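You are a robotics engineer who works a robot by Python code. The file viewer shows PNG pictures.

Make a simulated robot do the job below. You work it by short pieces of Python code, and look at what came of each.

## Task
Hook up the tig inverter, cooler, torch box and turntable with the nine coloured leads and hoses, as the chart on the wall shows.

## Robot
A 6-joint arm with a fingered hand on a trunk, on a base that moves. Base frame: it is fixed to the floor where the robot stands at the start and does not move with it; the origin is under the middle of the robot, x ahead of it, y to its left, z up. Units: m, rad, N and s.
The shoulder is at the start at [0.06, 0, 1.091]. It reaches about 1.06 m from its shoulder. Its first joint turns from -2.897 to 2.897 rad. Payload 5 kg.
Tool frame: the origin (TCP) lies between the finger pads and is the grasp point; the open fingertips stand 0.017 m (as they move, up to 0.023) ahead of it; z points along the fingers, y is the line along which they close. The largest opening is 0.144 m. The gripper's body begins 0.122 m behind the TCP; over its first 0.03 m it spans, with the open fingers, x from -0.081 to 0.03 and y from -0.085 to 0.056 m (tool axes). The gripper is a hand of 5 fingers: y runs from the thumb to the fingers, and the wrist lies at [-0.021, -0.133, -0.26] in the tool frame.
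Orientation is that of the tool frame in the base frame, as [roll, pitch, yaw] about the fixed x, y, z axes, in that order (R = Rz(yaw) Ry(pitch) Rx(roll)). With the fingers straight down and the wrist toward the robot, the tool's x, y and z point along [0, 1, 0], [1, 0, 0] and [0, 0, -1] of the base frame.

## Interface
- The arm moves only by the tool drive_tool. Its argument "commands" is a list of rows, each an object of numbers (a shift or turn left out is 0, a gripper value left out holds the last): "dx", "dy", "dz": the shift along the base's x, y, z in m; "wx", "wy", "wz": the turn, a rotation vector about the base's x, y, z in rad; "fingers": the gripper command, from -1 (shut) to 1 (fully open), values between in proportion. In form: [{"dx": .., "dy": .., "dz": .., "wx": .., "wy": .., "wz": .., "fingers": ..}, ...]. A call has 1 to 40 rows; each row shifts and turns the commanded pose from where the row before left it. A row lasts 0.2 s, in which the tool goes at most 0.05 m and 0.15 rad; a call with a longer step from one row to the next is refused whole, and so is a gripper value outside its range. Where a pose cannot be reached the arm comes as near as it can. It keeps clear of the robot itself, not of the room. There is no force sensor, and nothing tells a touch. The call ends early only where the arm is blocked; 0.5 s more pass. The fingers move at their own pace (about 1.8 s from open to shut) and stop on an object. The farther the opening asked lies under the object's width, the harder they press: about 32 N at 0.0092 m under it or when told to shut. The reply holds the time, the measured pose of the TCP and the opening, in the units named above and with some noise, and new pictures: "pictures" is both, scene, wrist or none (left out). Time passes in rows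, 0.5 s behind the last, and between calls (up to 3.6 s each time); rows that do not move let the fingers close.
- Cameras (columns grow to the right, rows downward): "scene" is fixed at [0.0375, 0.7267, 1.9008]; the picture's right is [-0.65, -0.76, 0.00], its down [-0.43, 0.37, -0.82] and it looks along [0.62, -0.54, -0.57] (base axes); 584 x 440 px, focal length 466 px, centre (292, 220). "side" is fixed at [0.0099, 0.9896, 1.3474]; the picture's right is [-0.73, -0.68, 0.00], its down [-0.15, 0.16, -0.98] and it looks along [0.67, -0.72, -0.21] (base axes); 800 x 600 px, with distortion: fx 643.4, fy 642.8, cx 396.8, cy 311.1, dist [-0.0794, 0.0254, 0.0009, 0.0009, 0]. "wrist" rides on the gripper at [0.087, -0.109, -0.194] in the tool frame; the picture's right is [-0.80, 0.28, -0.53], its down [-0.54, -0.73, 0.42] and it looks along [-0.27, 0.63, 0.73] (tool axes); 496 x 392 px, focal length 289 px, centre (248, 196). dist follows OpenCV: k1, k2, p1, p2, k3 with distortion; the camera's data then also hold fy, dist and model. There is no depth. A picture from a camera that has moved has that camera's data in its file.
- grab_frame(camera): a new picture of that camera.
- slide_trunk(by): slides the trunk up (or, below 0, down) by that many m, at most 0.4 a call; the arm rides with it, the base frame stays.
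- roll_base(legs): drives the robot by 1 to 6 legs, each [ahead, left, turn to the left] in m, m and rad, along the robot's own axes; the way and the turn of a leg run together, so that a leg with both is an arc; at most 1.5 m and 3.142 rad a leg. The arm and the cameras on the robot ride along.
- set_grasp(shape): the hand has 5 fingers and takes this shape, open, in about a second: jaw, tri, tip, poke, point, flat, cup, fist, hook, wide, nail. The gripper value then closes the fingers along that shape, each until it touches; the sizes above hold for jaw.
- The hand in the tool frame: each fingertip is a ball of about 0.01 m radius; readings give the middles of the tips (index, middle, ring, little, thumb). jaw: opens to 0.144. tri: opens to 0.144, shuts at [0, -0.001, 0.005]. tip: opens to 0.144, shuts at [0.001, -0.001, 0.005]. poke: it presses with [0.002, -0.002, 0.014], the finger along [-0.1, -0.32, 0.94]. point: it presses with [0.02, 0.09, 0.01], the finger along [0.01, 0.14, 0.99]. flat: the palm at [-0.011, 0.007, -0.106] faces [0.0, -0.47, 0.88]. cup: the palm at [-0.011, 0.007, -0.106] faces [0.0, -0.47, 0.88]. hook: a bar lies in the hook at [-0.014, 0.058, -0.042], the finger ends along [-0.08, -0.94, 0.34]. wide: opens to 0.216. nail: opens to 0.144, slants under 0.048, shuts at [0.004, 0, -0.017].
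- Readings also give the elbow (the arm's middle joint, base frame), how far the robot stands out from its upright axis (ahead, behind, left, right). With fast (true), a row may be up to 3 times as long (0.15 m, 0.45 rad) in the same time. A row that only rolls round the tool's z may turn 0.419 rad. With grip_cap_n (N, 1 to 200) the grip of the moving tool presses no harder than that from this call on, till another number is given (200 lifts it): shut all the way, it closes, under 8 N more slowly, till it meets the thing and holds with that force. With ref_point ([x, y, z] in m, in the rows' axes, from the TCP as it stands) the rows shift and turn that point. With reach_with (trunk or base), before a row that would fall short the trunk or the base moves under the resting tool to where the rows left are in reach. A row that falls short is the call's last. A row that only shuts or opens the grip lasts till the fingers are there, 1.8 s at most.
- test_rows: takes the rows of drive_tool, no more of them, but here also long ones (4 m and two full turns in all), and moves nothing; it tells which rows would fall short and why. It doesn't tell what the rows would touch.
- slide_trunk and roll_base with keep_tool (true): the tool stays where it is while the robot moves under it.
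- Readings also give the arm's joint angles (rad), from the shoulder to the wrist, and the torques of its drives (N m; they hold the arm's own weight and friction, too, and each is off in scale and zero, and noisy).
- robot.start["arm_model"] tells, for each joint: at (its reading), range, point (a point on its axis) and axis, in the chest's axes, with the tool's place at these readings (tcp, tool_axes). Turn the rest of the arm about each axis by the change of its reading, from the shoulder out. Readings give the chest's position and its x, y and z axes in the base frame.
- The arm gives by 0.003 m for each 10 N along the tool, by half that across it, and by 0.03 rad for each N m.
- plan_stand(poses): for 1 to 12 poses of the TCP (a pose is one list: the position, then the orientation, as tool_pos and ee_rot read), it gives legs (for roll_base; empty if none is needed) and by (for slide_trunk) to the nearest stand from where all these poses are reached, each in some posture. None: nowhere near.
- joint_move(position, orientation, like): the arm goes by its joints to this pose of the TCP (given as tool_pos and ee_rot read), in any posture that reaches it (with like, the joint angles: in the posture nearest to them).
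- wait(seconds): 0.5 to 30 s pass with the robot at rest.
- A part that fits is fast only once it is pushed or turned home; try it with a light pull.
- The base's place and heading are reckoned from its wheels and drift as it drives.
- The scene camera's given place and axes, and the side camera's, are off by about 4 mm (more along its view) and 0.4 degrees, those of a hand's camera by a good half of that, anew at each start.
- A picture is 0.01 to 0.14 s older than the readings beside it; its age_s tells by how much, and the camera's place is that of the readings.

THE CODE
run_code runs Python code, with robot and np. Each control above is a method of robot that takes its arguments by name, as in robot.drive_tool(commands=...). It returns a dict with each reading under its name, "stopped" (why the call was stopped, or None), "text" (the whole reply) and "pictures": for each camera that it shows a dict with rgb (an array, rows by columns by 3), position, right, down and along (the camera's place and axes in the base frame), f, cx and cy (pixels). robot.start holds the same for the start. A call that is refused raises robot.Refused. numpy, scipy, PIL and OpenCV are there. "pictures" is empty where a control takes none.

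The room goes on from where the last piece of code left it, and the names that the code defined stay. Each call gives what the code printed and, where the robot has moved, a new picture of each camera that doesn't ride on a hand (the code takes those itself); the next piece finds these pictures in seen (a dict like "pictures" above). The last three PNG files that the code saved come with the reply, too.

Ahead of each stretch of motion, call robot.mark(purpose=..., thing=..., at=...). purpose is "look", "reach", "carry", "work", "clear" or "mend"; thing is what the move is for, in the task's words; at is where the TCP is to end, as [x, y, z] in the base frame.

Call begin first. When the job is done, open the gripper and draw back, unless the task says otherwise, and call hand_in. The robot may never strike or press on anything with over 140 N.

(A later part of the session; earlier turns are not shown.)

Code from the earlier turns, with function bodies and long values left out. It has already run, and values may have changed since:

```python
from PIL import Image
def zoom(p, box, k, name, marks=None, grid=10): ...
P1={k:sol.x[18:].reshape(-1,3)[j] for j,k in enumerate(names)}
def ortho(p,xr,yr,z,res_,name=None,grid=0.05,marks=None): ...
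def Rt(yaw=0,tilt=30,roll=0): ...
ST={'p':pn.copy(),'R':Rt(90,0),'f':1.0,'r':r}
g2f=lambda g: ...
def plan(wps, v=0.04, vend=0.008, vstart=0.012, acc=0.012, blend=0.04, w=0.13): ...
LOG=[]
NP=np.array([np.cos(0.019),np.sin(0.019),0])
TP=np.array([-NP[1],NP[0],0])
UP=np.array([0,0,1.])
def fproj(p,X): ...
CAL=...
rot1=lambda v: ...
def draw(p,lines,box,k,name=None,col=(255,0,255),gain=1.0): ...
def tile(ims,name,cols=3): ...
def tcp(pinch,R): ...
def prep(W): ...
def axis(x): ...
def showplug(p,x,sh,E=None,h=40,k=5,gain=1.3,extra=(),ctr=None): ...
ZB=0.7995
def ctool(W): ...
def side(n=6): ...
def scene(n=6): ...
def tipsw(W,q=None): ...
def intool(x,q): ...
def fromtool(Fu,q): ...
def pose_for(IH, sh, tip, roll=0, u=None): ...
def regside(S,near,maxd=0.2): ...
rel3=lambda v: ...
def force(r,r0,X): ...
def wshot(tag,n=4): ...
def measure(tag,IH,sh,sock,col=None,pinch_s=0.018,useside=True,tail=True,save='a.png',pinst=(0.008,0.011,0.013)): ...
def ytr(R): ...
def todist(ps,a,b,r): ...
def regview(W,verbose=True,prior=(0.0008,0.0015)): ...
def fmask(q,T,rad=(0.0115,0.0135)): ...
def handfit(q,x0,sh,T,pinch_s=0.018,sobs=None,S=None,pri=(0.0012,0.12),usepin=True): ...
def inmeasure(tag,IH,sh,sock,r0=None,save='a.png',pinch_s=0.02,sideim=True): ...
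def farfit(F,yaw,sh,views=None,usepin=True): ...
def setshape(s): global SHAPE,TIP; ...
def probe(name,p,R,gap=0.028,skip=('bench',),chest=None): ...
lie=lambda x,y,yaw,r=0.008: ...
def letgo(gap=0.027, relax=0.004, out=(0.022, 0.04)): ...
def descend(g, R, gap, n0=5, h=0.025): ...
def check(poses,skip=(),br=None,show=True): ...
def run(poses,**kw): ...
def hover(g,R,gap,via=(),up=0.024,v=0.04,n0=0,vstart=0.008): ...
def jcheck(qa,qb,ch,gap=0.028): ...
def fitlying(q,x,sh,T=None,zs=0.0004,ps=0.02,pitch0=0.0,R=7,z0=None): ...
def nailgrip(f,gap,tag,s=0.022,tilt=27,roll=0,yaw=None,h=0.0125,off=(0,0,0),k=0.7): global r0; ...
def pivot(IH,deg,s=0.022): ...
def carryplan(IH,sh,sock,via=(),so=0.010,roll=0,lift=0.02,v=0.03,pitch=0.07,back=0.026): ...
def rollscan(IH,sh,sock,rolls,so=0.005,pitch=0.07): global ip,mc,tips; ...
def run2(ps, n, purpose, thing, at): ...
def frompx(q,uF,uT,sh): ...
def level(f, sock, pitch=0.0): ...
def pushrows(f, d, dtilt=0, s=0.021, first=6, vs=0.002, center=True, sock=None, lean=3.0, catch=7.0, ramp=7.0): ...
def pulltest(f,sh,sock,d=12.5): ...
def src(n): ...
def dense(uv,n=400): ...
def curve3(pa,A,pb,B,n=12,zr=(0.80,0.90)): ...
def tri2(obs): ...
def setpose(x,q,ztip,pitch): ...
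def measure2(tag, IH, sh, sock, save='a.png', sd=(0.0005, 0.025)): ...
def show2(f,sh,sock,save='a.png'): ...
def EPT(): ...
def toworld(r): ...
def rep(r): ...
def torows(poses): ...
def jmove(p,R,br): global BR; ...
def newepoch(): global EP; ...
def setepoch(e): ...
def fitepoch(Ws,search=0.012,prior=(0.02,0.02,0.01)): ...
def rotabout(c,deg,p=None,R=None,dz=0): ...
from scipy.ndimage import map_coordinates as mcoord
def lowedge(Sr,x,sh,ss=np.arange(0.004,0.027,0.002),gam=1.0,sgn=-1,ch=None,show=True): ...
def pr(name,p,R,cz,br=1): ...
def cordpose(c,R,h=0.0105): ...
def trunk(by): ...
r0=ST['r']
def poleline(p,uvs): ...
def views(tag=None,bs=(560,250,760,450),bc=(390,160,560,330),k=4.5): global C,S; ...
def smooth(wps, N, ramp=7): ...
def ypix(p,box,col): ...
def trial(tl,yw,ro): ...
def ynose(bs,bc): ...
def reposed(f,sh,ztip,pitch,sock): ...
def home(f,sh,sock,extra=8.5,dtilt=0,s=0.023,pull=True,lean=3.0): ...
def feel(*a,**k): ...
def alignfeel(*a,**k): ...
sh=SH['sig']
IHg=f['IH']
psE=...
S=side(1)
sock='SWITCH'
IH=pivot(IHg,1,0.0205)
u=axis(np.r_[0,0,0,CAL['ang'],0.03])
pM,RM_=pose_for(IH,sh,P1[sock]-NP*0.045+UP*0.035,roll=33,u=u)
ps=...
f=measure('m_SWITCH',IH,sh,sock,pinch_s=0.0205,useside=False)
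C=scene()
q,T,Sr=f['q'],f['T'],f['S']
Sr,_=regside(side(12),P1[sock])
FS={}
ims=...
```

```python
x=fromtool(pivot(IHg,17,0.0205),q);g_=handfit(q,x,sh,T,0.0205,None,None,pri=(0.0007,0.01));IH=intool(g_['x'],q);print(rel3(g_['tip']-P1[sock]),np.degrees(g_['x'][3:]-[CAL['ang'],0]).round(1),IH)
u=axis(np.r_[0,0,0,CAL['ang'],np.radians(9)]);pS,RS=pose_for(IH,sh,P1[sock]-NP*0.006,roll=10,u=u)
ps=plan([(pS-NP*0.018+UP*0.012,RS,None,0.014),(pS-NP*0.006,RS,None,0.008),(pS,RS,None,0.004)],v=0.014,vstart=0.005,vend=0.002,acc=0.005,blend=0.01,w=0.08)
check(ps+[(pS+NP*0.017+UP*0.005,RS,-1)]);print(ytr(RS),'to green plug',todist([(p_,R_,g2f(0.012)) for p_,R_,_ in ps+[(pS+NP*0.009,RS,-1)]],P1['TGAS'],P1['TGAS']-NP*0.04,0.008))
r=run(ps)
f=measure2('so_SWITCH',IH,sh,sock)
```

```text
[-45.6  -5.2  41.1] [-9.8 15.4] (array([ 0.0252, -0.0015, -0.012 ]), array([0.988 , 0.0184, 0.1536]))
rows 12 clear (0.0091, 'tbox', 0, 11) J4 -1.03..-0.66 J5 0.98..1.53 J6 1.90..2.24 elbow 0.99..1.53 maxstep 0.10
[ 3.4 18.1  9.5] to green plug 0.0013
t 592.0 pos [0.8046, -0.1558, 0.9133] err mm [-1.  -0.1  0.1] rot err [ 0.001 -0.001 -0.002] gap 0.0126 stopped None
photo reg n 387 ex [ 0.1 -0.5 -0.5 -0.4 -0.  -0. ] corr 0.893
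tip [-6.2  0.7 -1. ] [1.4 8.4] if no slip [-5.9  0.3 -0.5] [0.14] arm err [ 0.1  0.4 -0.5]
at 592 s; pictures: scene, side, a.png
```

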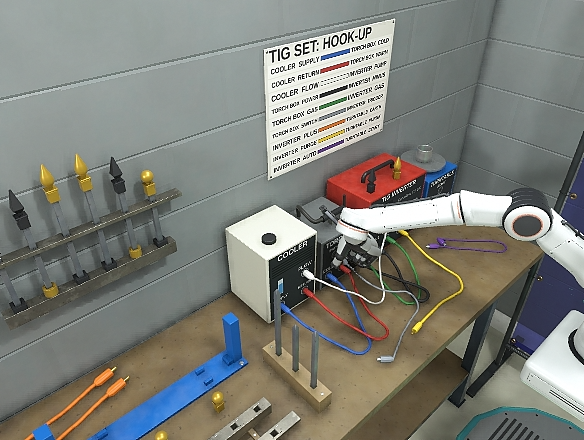

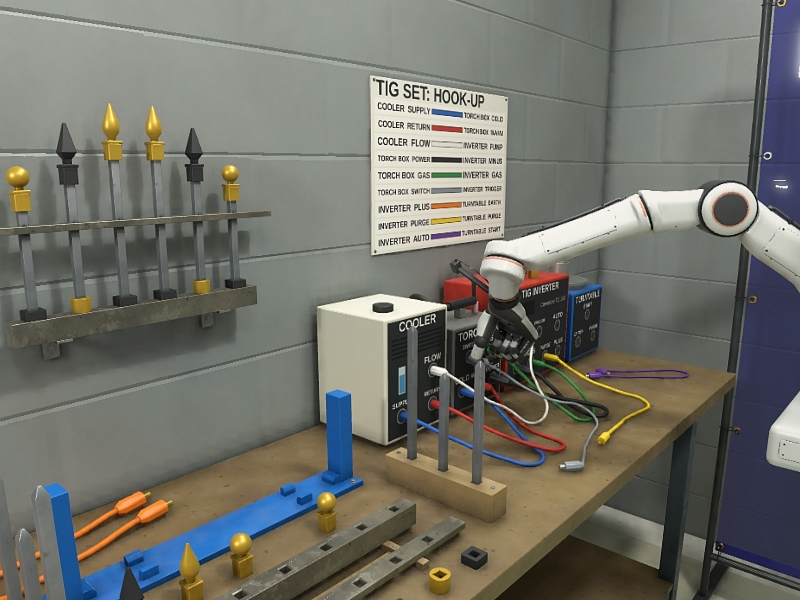

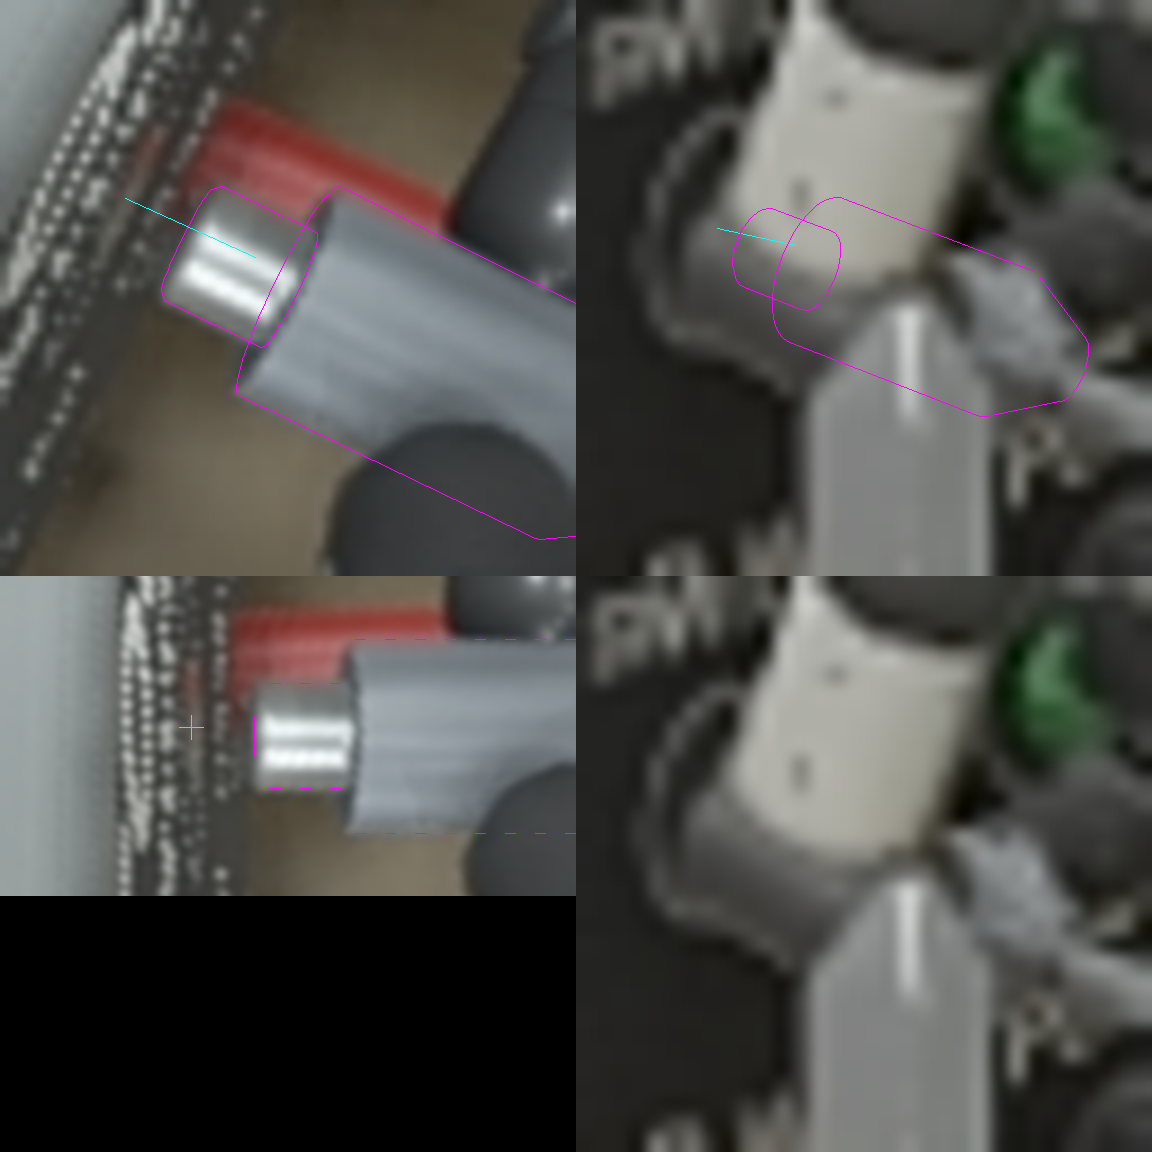

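```python
Sr2,_=regside(side(16),P1[sock]);C=scene(16);x=f['x'];ln=[np.array([x[:3]-axis(x)*0.03,x[:3]-axis(x)*0.075])]
xa=g_['x'];lna=[np.array([xa[:3]-axis(xa)*0.03,xa[:3]-axis(xa)*0.075])]
tile([showplug(Sr2,x,sh,None,h=20,k=14,extra=ln,ctr=x[:3]-axis(x)*0.035),showplug(Sr,xa,sh,None,h=20,k=14,extra=lna,ctr=xa[:3]-axis(xa)*0.035),showplug(C,x,sh,None,h=20,k=14,extra=ln,ctr=x[:3]-axis(x)*0.02),showplug(f['q'],x,sh,None,h=56,k=5,extra=ln,ctr=x[:3]-axis(x)*0.02)],'a.png',2)
```

```text
at 592 s; pictures: a.png
```

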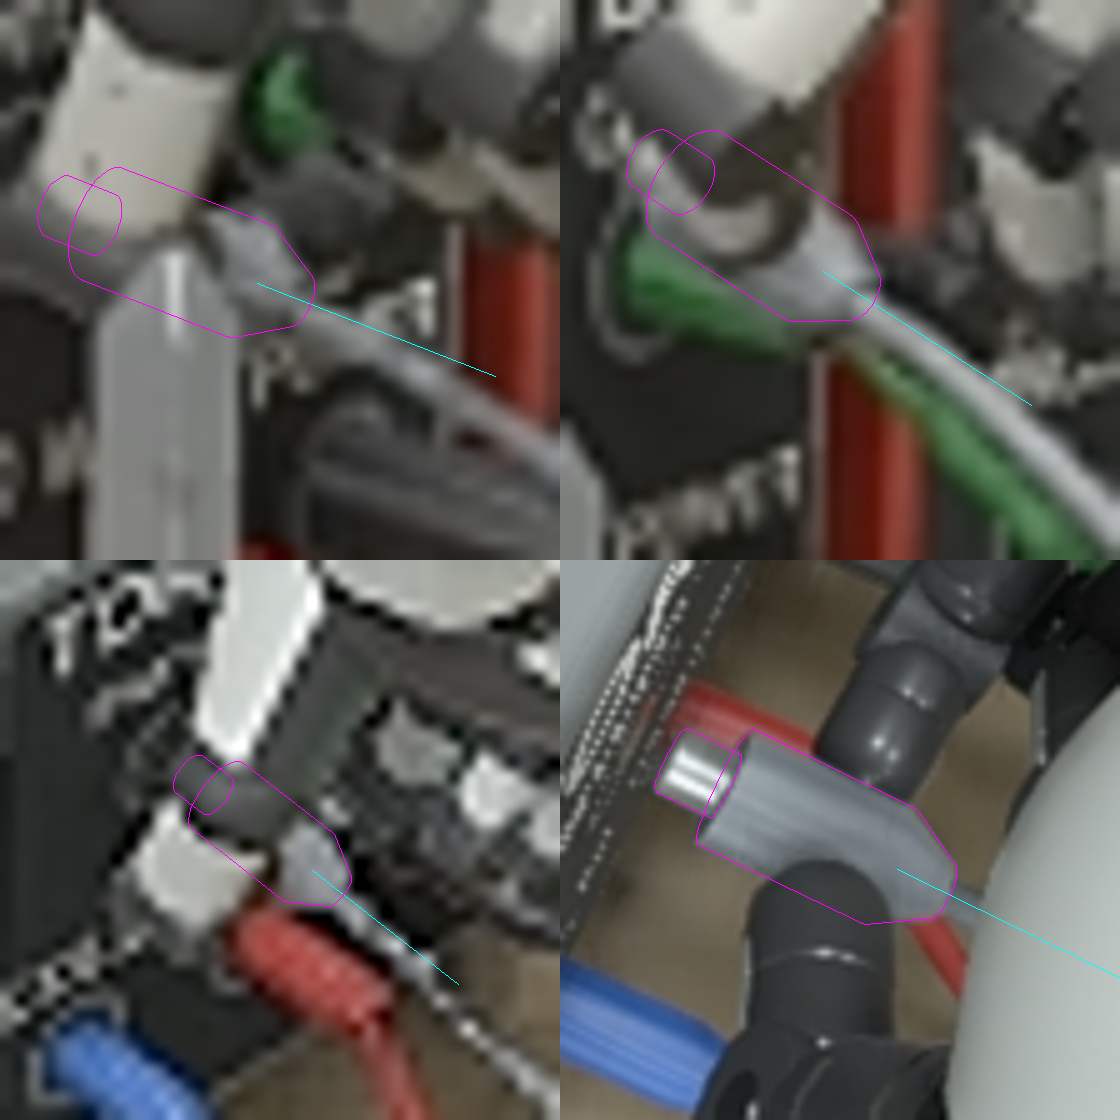

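```python
robot.mark(purpose='work',thing='grey lead plug into TORCH BOX SWITCH',at=[round(float(v),3) for v in ST['p']+NP*0.016+UP*0.005])
f=feel(f,sh,sock,dy=-0.8,dz=0.5,depth=3.0)
```

```text
t 593.7 pos [0.8131, -0.1575, 0.9124] err mm [-1.7 -1.1 -1.3] rot err [ 0.002 -0.003 -0.002] gap 0.0102 stopped None
frames differ [35. 37. 35. 38.  0.]
face-socket [-8.5 -1.  -3. ] tip [ 1.  -0.9 -1.6] face if no slip [-7.3 -1.6 -2.9] [0.5 8.1] [0.15]
fingers [[0.0046, 0.0127, -0.0173], [0.0046, -0.0167, -0.0192]] arm err [-0.7 -0.9 -1.6] force [-1.4 -0.2 -1.3]
at 596 s; pictures: scene, side, a.png
```

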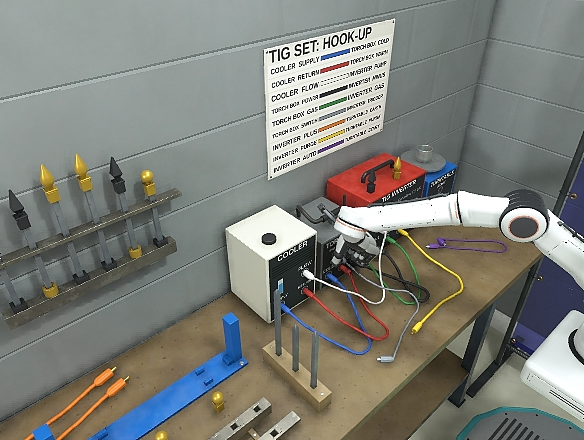

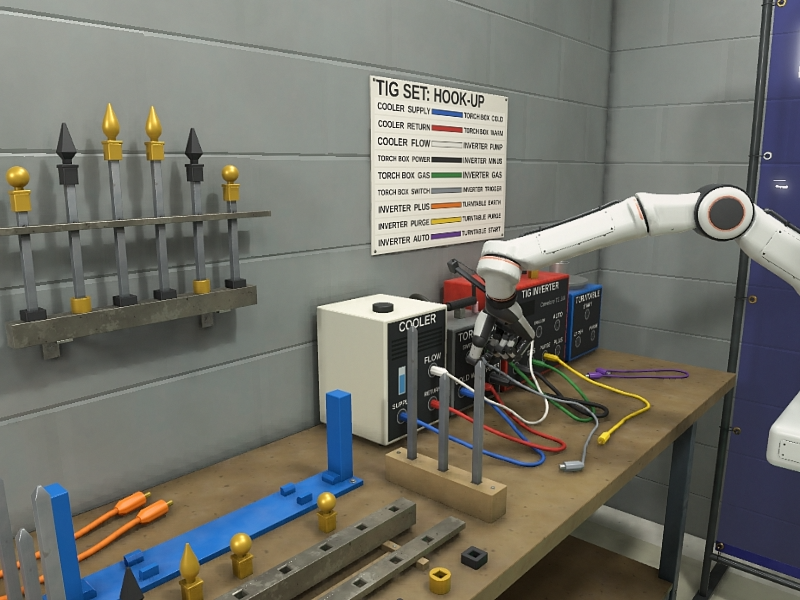

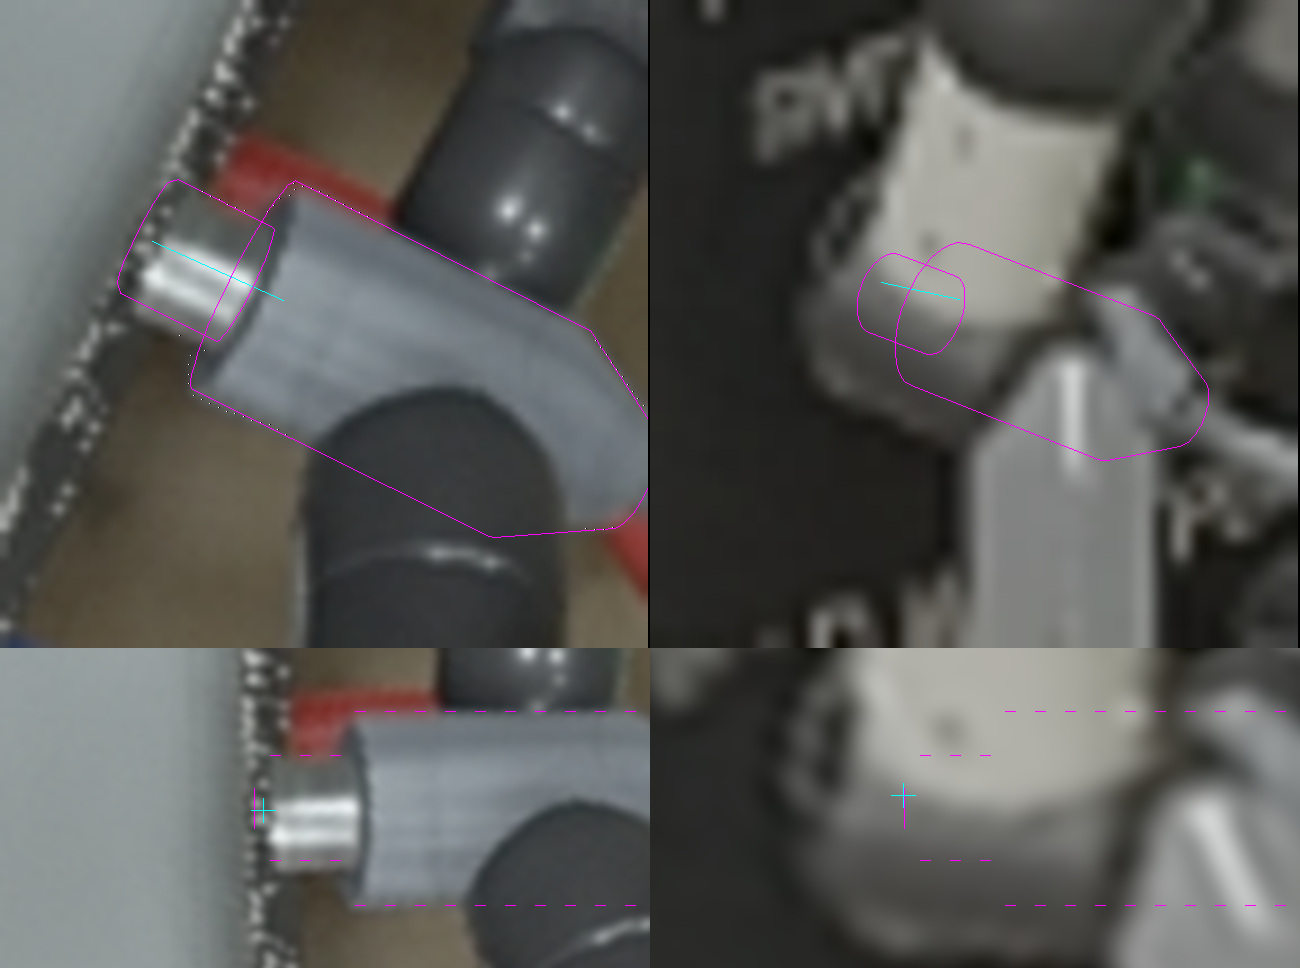

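```python
W=wshot('t1b_SWITCH',8);prep(W);q=regview(W);T=tipsw(W,q)
Wa=[W_ for W_ in LOG if W_['tag']=='so_SWITCH'][-1];Wb=[W_ for W_ in LOG if W_['tag']=='t1_SWITCH'][-1]
fb=dict(Wb);fb['f32']=np.asarray(Wb['first']['rgb']).astype(np.float32)
Wm=[W_ for W_ in LOG if W_['tag']=='m_SWITCH'][-1];Wg=[W_ for W_ in LOG if W_['tag']=='grip_gr2'][-1]
tile([draw(W_,[],(200,215,290,290),6,gain=1.5) for W_ in(Wg,Wm,Wa,fb,Wb,W)],'a.png',3)
r_=robot.grab_frame(camera='wrist');print([k for k in r_.keys()])
S=side(12);C=scene(12);tile([draw(S,[],(455,335,525,385),12,gain=1.3),draw(C,[],(320,235,380,285),12,gain=1.3)],'b.png',2)
```

```text
['stopped', 'text', 'taken', 'pictures']
at 606 s; pictures: a.png, b.png
```

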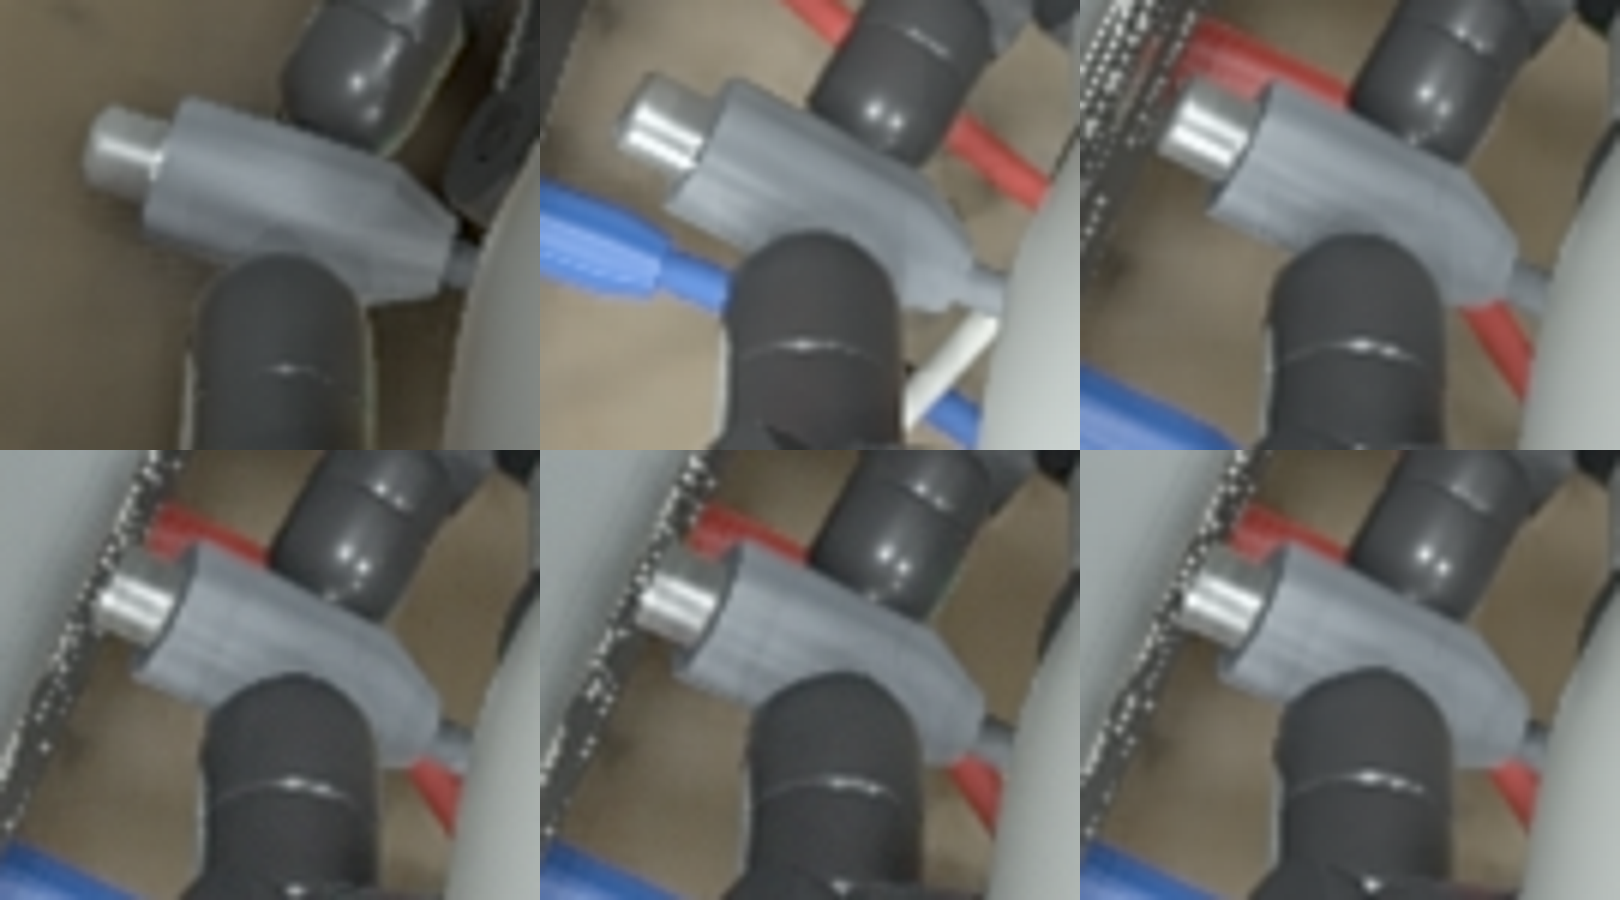

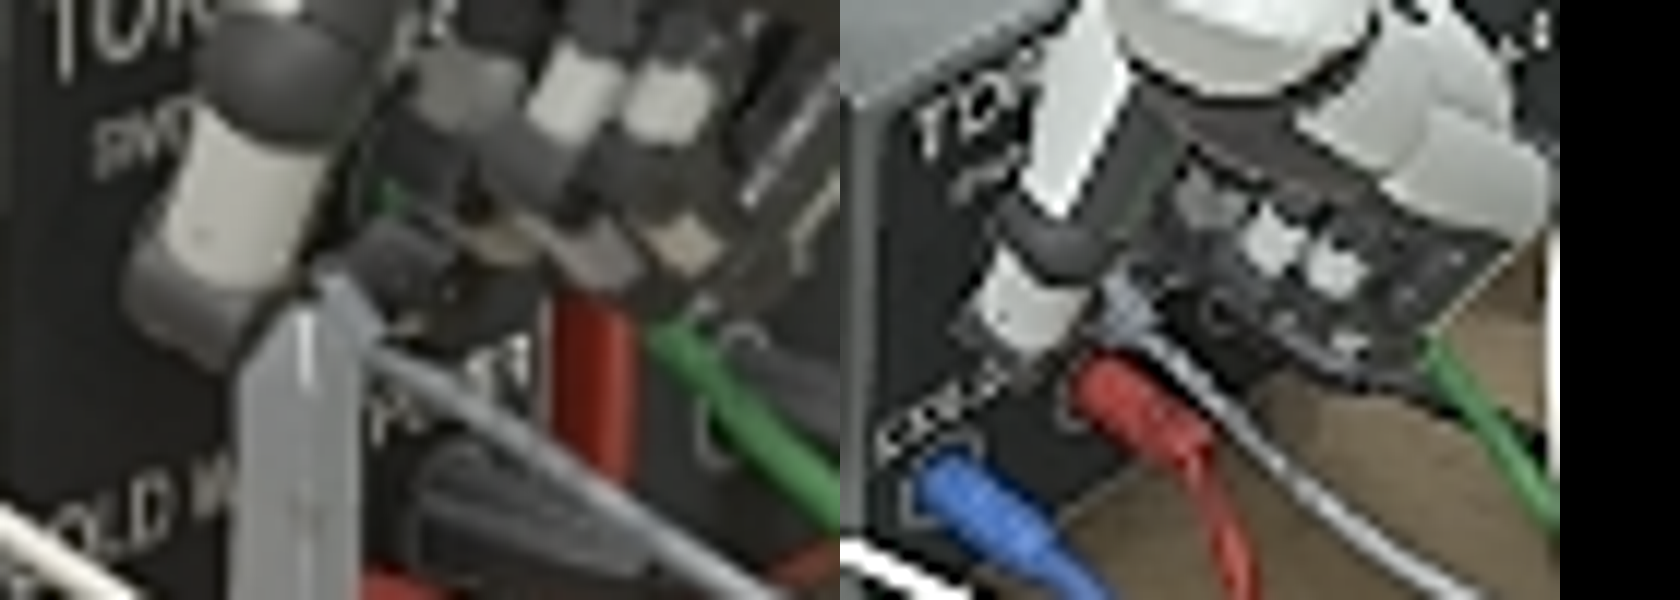

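```python
def rim(x,sh,s=0.0,r=None):
    u=axis(x);a=np.cross(u,[0,0,1]);a/=np.linalg.norm(a);b=np.cross(a,u);t=np.linspace(0,2*np.pi,60)[:,None];return x[:3]-u*s+(sh['rb'] if r is None else r)*(np.cos(t)*a+np.sin(t)*b)
def rimscore(q,x,sh):
    # contrast across the upper half of the front rim
    u=axis(x);a=np.cross(u,[0,0,1]);a/=np.linalg.norm(a);v=q['position']-x[:3];b=v-u*(v@u);b/=np.linalg.norm(b);a=np.cross(b,u);t=np.linspace(-1.2,1.2,25)[:,None]
    X=x[:3]+sh['rb']*(np.cos(t)*b+np.sin(t)*a);im=q['f32'].mean(2);ds=np.arange(-0.003,0.00301,0.0001);out=[]
    for X0 in X:
        uv=fproj(q,X0-u*ds[:,None]);pr=mcoord(im,[uv[:,1]-.5,uv[:,0]-.5],order=3);g=np.gradient(pr);out.append(ds[g.argmax()]*1e3)
    return t.ravel(),np.array(out)
qa=regview(Wa,False);Ta=tipsw(Wa,qa);ims=[]
for (qq,TT) in((qa,Ta),(q,T)):
  for a in(17,22,27,32):
    x=fromtool(pivot(IH,a-17,0.0215),qq);g2=handfit(qq,x,sh,TT,0.0215,None,None,pri=(0.0007,0.004),usepin=False);t,o=rimscore(qq,g2['x'],sh);k=np.polyfit(np.cos(t),o,1)
    print(a,rel3(g2['tip']-P1[sock]),np.degrees(g2['x'][3:]-[CAL['ang'],0]).round(1),round(g2['score'],1),'rim',k.round(2),np.median(o[9:16]).round(2))
    ims.append(showplug(qq,g2['x'],sh,None,h=30,k=7,gain=1.6,ctr=g2['x'][:3]-axis(g2['x'])*0.008,extra=[rim(g2['x'],sh)]))
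tile(ims,'a.png',4)
```

```text
17 [-6.3  0.5 -0.6] [0.7 9.1] 35.0 rim [-0.07 -0.52] -0.5
22 [-7.1  1.2  2.2] [ 2.1 14. ] 32.2 rim [-1.11 -1.07] -2.0
27 [-8.1  2.4  5.1] [ 3.9 18.9] 31.0 rim [ 2.32 -3.93] -1.2
32 [-9.8  3.3  7.5] [ 5.8 23.8] 23.9 rim [-2.21  1.13] 0.9
17 [ 1.  -0.8 -0.9] [1.8 9.2] 31.5 rim [ 1.07 -0.78] 0.3
22 [ 0.8 -2.4  2. ] [-0.5 14.1] 23.0 rim [ 0.3  -0.73] -0.4
27 [-0.6  1.1  4.6] [ 5.1 19. ] 28.3 rim [-0.73 -2.16] -2.8
32 [4.9 0.7 7. ] [ 8.3 23.9] 10.2 rim [2.49 0.48] 2.5
at 606 s; pictures: a.png
```

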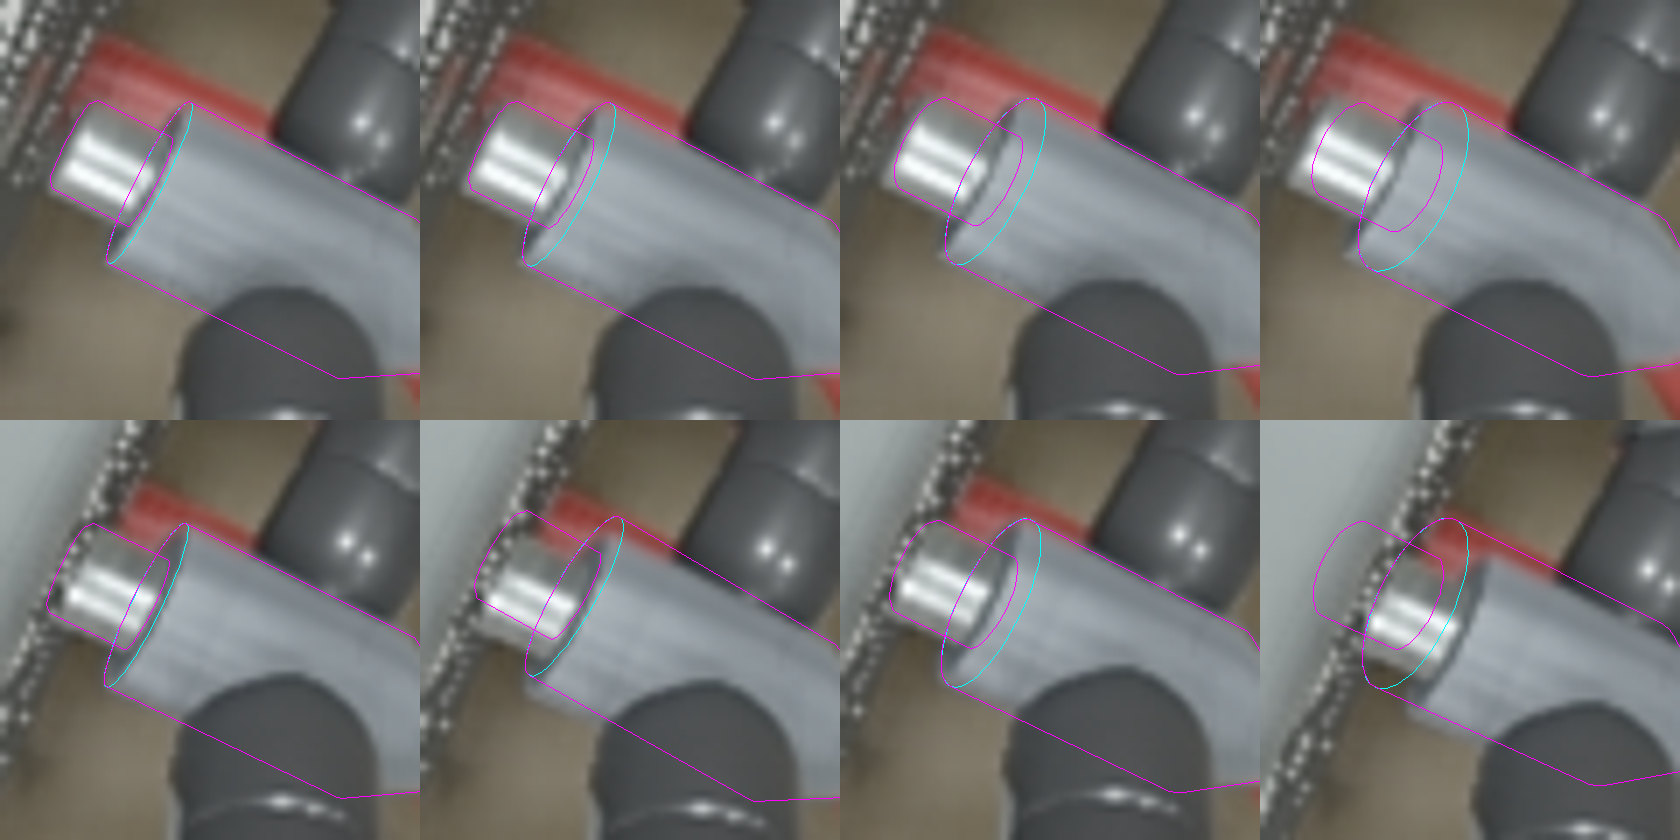

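```python
c=ST['p']+ST['R']@np.array([0.0045,-0.002,-0.0165]);p0,R0_=ST['p'].copy(),ST['R'].copy();ps=[]
for t in np.linspace(0,1,6)[1:]:
    dR=rot1(R0_[:,1]*np.radians(6)*t);ps.append((c+dR@(p0-c)+UP*0.006*t+TP*0.0008*t,dR@R0_,ST['f']))
print(ytr(ps[-1][1]));check(ps);r=run(ps)
def rimfit(tag,IH,sh,sock,pitches,s=0.0215,W=None,usepin=False):
    if W is None:W=wshot(tag);prep(W)
    q=regview(W);T=tipsw(W,q);x0=fromtool(IH,q);ims=[];out={}
    for a in pitches:
        x=fromtool(pivot(IH,(a-np.degrees(x0[4]))/max(0.5,np.cos(np.radians(ytr(ST['R'])[2]))),s),q)
        g2=handfit(q,x,sh,T,s,None,None,pri=(0.0007,0.004),usepin=usepin);t,o=rimscore(q,g2['x'],sh);k=np.polyfit(np.cos(t),o,1);g2.update(q=q,T=T,W=W,IH=intool(g2['x'],q));out[a]=g2
        print(a,'tip',rel3(g2['tip']-P1[sock]),np.degrees(g2['x'][3:]-[CAL['ang'],0]).round(1),round(g2['score'],1),'rim',k.round(2))
        ims.append(showplug(q,g2['x'],sh,None,h=34,k=7,gain=1.6,ctr=g2['x'][:3]-axis(g2['x'])*0.010,extra=[rim(g2['x'],sh),np.array([P1[sock],P1[sock]-NP*0.012])]))
    tile(ims,'a.png',3);print('fingers',np.array(ST['r']['fingertips'])[[0,4]].tolist(),'arm err',rel3(ctool(q)[0]-ST['p']),'force',force(ST['r'],r0,P1[sock])[0]);return out
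FS=rimfit('lev_SWITCH',IH,sh,sock,(-3,2,7,12,17))
```

```text
[ 3.4 24.1  9.5]
rows 5 clear (0.0167, 'tbox', 0, 3) J4 -1.06..-1.03 J5 1.39..1.48 J6 1.97..2.12 elbow 1.07..1.16 maxstep 0.04
t 610.7 pos [0.8154, -0.1563, 0.9213] err mm [-1.1 -0.8  1.4] rot err [ 0.001  0.001 -0.002] gap 0.008 stopped None
photo reg n 629 ex [ 0.1 -0.2 -0.1  0.3  0.1  0.6] corr 0.931
-3 tip [ 2.9 -1.2 -0.4] [-1.1 -3. ] 32.5 rim [-4.88  3.06]
2 tip [ 0.2 -1.1  2.2] [-2.8  2. ] 36.9 rim [ 3.57 -0.67]
7 tip [0.1 0.1 5.1] [-0.7  7. ] 37.3 rim [ 2.83 -0.77]
12 tip [-0.7  1.   7.9] [ 0.9 12. ] 37.8 rim [ 1.91 -1.23]
17 tip [-1.6  2.  10.6] [ 2.8 17. ] 36.6 rim [ 1.04 -1.78]
fingers [[0.005, 0.0129, -0.0165], [0.0037, -0.0153, -0.0195]] arm err [-0.9 -0.1 -0.4] force [-3.  -0.  -0.9]
at 611 s; pictures: scene, side, a.png
```

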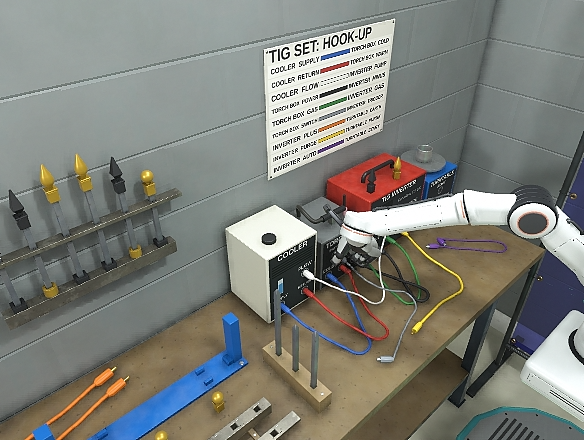

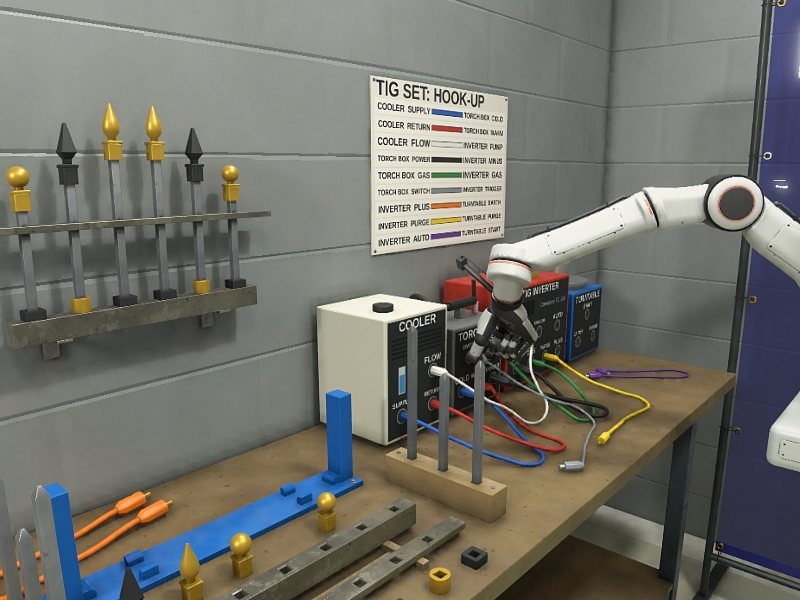

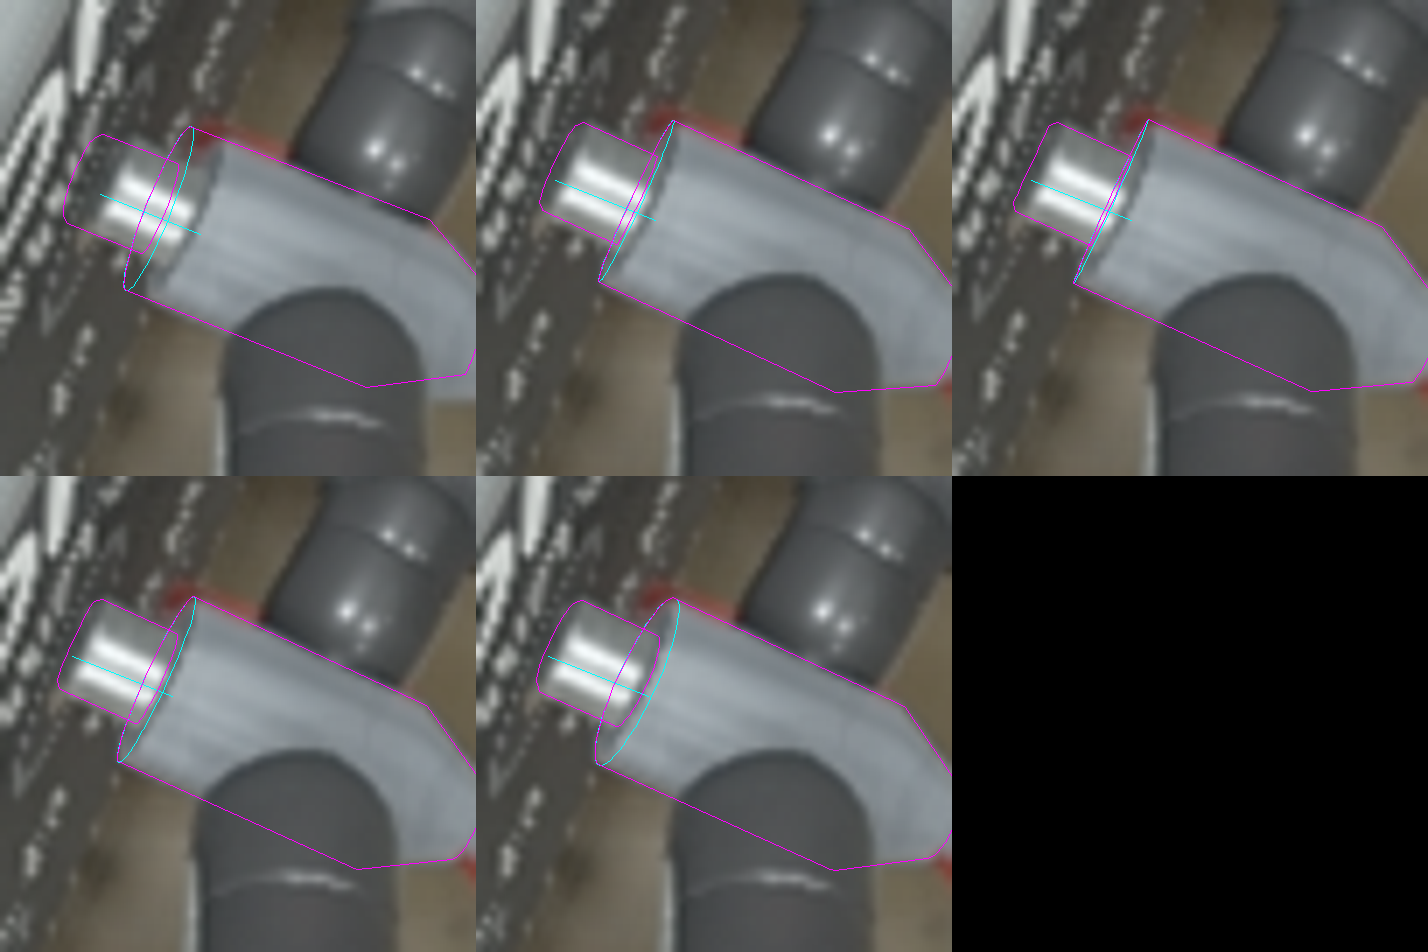

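```python
Sr,_=regside(side(8),P1[sock]);C=scene(8);ims=[];q=FS[7]['q']
cands={'in bore, 5':setpose(FS[7]['x'],q,P1[sock][2],np.radians(5)),'in bore, 13':setpose(FS[12]['x'],q,P1[sock][2],np.radians(13)),'high, 20':setpose(FS[17]['x'],q,P1[sock][2]+0.012,np.radians(20)),'5 up, 20':setpose(FS[17]['x'],q,P1[sock][2]+0.005,np.radians(20))}
ctr=P1[sock]-NP*0.045
for v in(Sr,C):
    for k,x in cands.items():ims.append(showplug(v,x,sh,None,h=16,k=12,ctr=ctr,gain=1.5,extra=[np.array([x[:3]-axis(x)*0.03,x[:3]-axis(x)*0.075])]))
tile(ims,'a.png',4);print(FS[7]['T'],P1[sock])
for k,x in cands.items():print(k,rel3(x[:3]+axis(x)*sh['lp']-P1[sock]),np.degrees(x[3:]).round(1))
W=wshot('lev2');Wl=FS[7]['W'];tile([draw(W_,[],(200,215,290,290),8,gain=1.5) for W_ in(Wl,W)],'b.png',2)
```

```text
[[ 0.8144 -0.1713  0.9342]
 [ 0.8103 -0.1441  0.9411]] [ 0.8413 -0.156   0.9339]
in bore, 5 [ 0.5 -1.7  0. ] [-0.5  5. ]
in bore, 13 [-0.  -1.8 -0. ] [ 2.1 13. ]
high, 20 [-1.8  2.5 12. ] [ 4.6 19.7]
5 up, 20 [-1.2  0.   5. ] [ 4.6 19.7]
at 611 s; pictures: a.png, b.png
```

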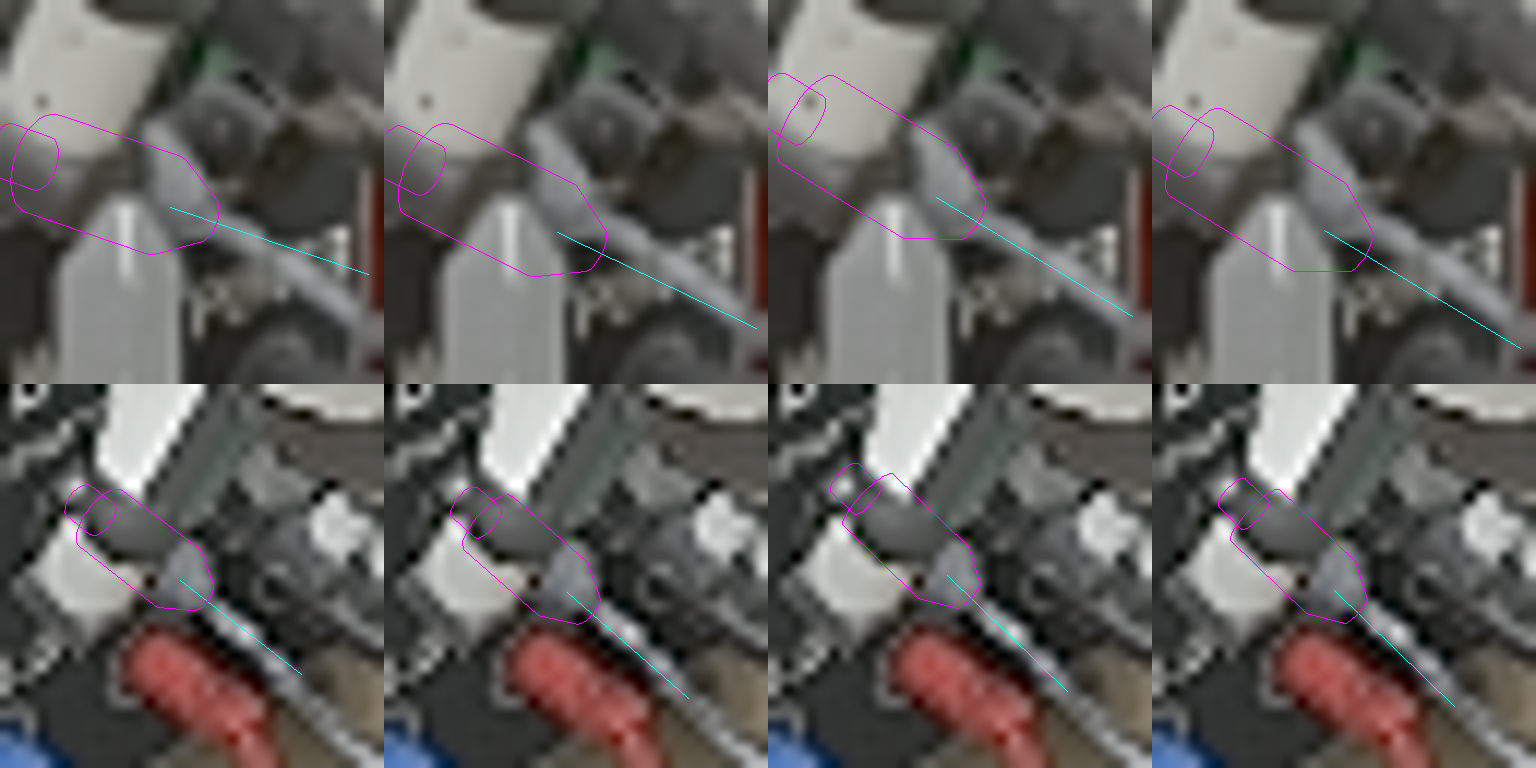

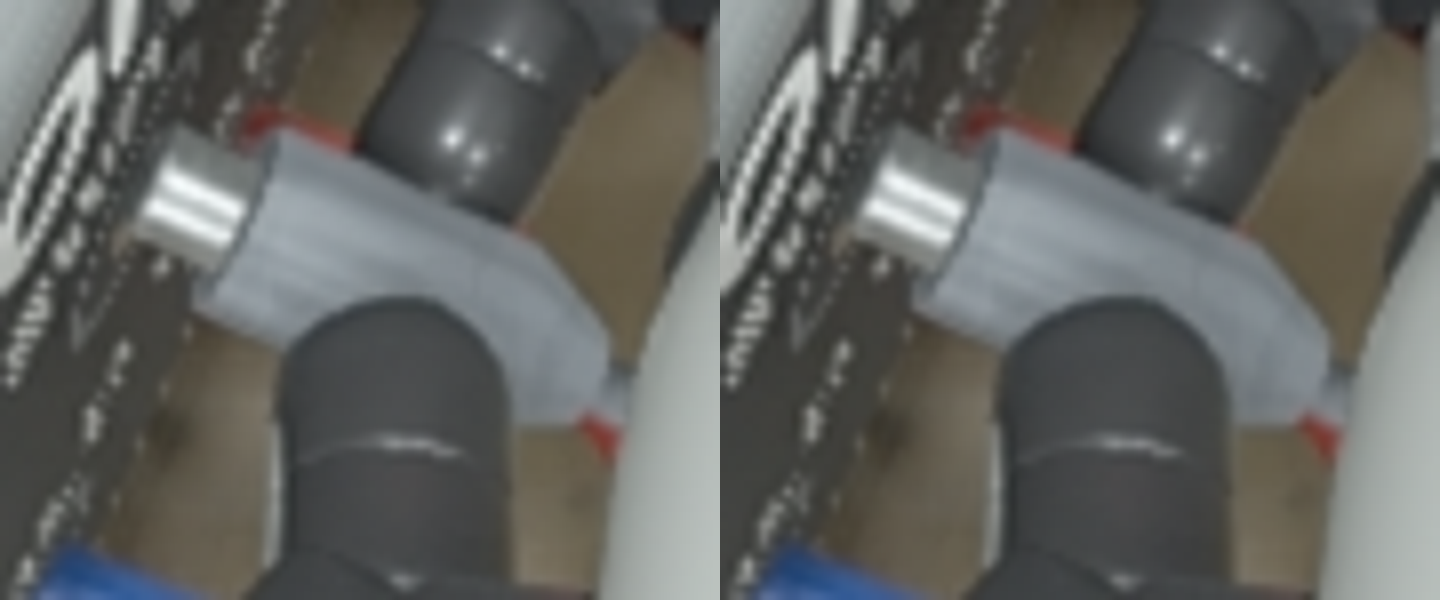

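```python
Wl=FS[7]['W'];ql=FS[7]['q'];qm=regview(Wm,False)
C0=[W_ for W_ in LOG if W_['tag']=='w1pre'][-1];qp=regview(C0,False)
ims=[ortho(v,(0.82,1.0),(-0.32,-0.06),1.007,0.0004,None,grid=0.02) for v in(ql,qm)];tile(ims,'a.png',2)
Image.fromarray(Wl['rgb']).resize((992,784),Image.BICUBIC).save('b.png');Image.fromarray(Wm['rgb']).resize((992,784),Image.BICUBIC).save('c.png')
```

```text
at 611 s; pictures: a.png, b.png, c.png
```

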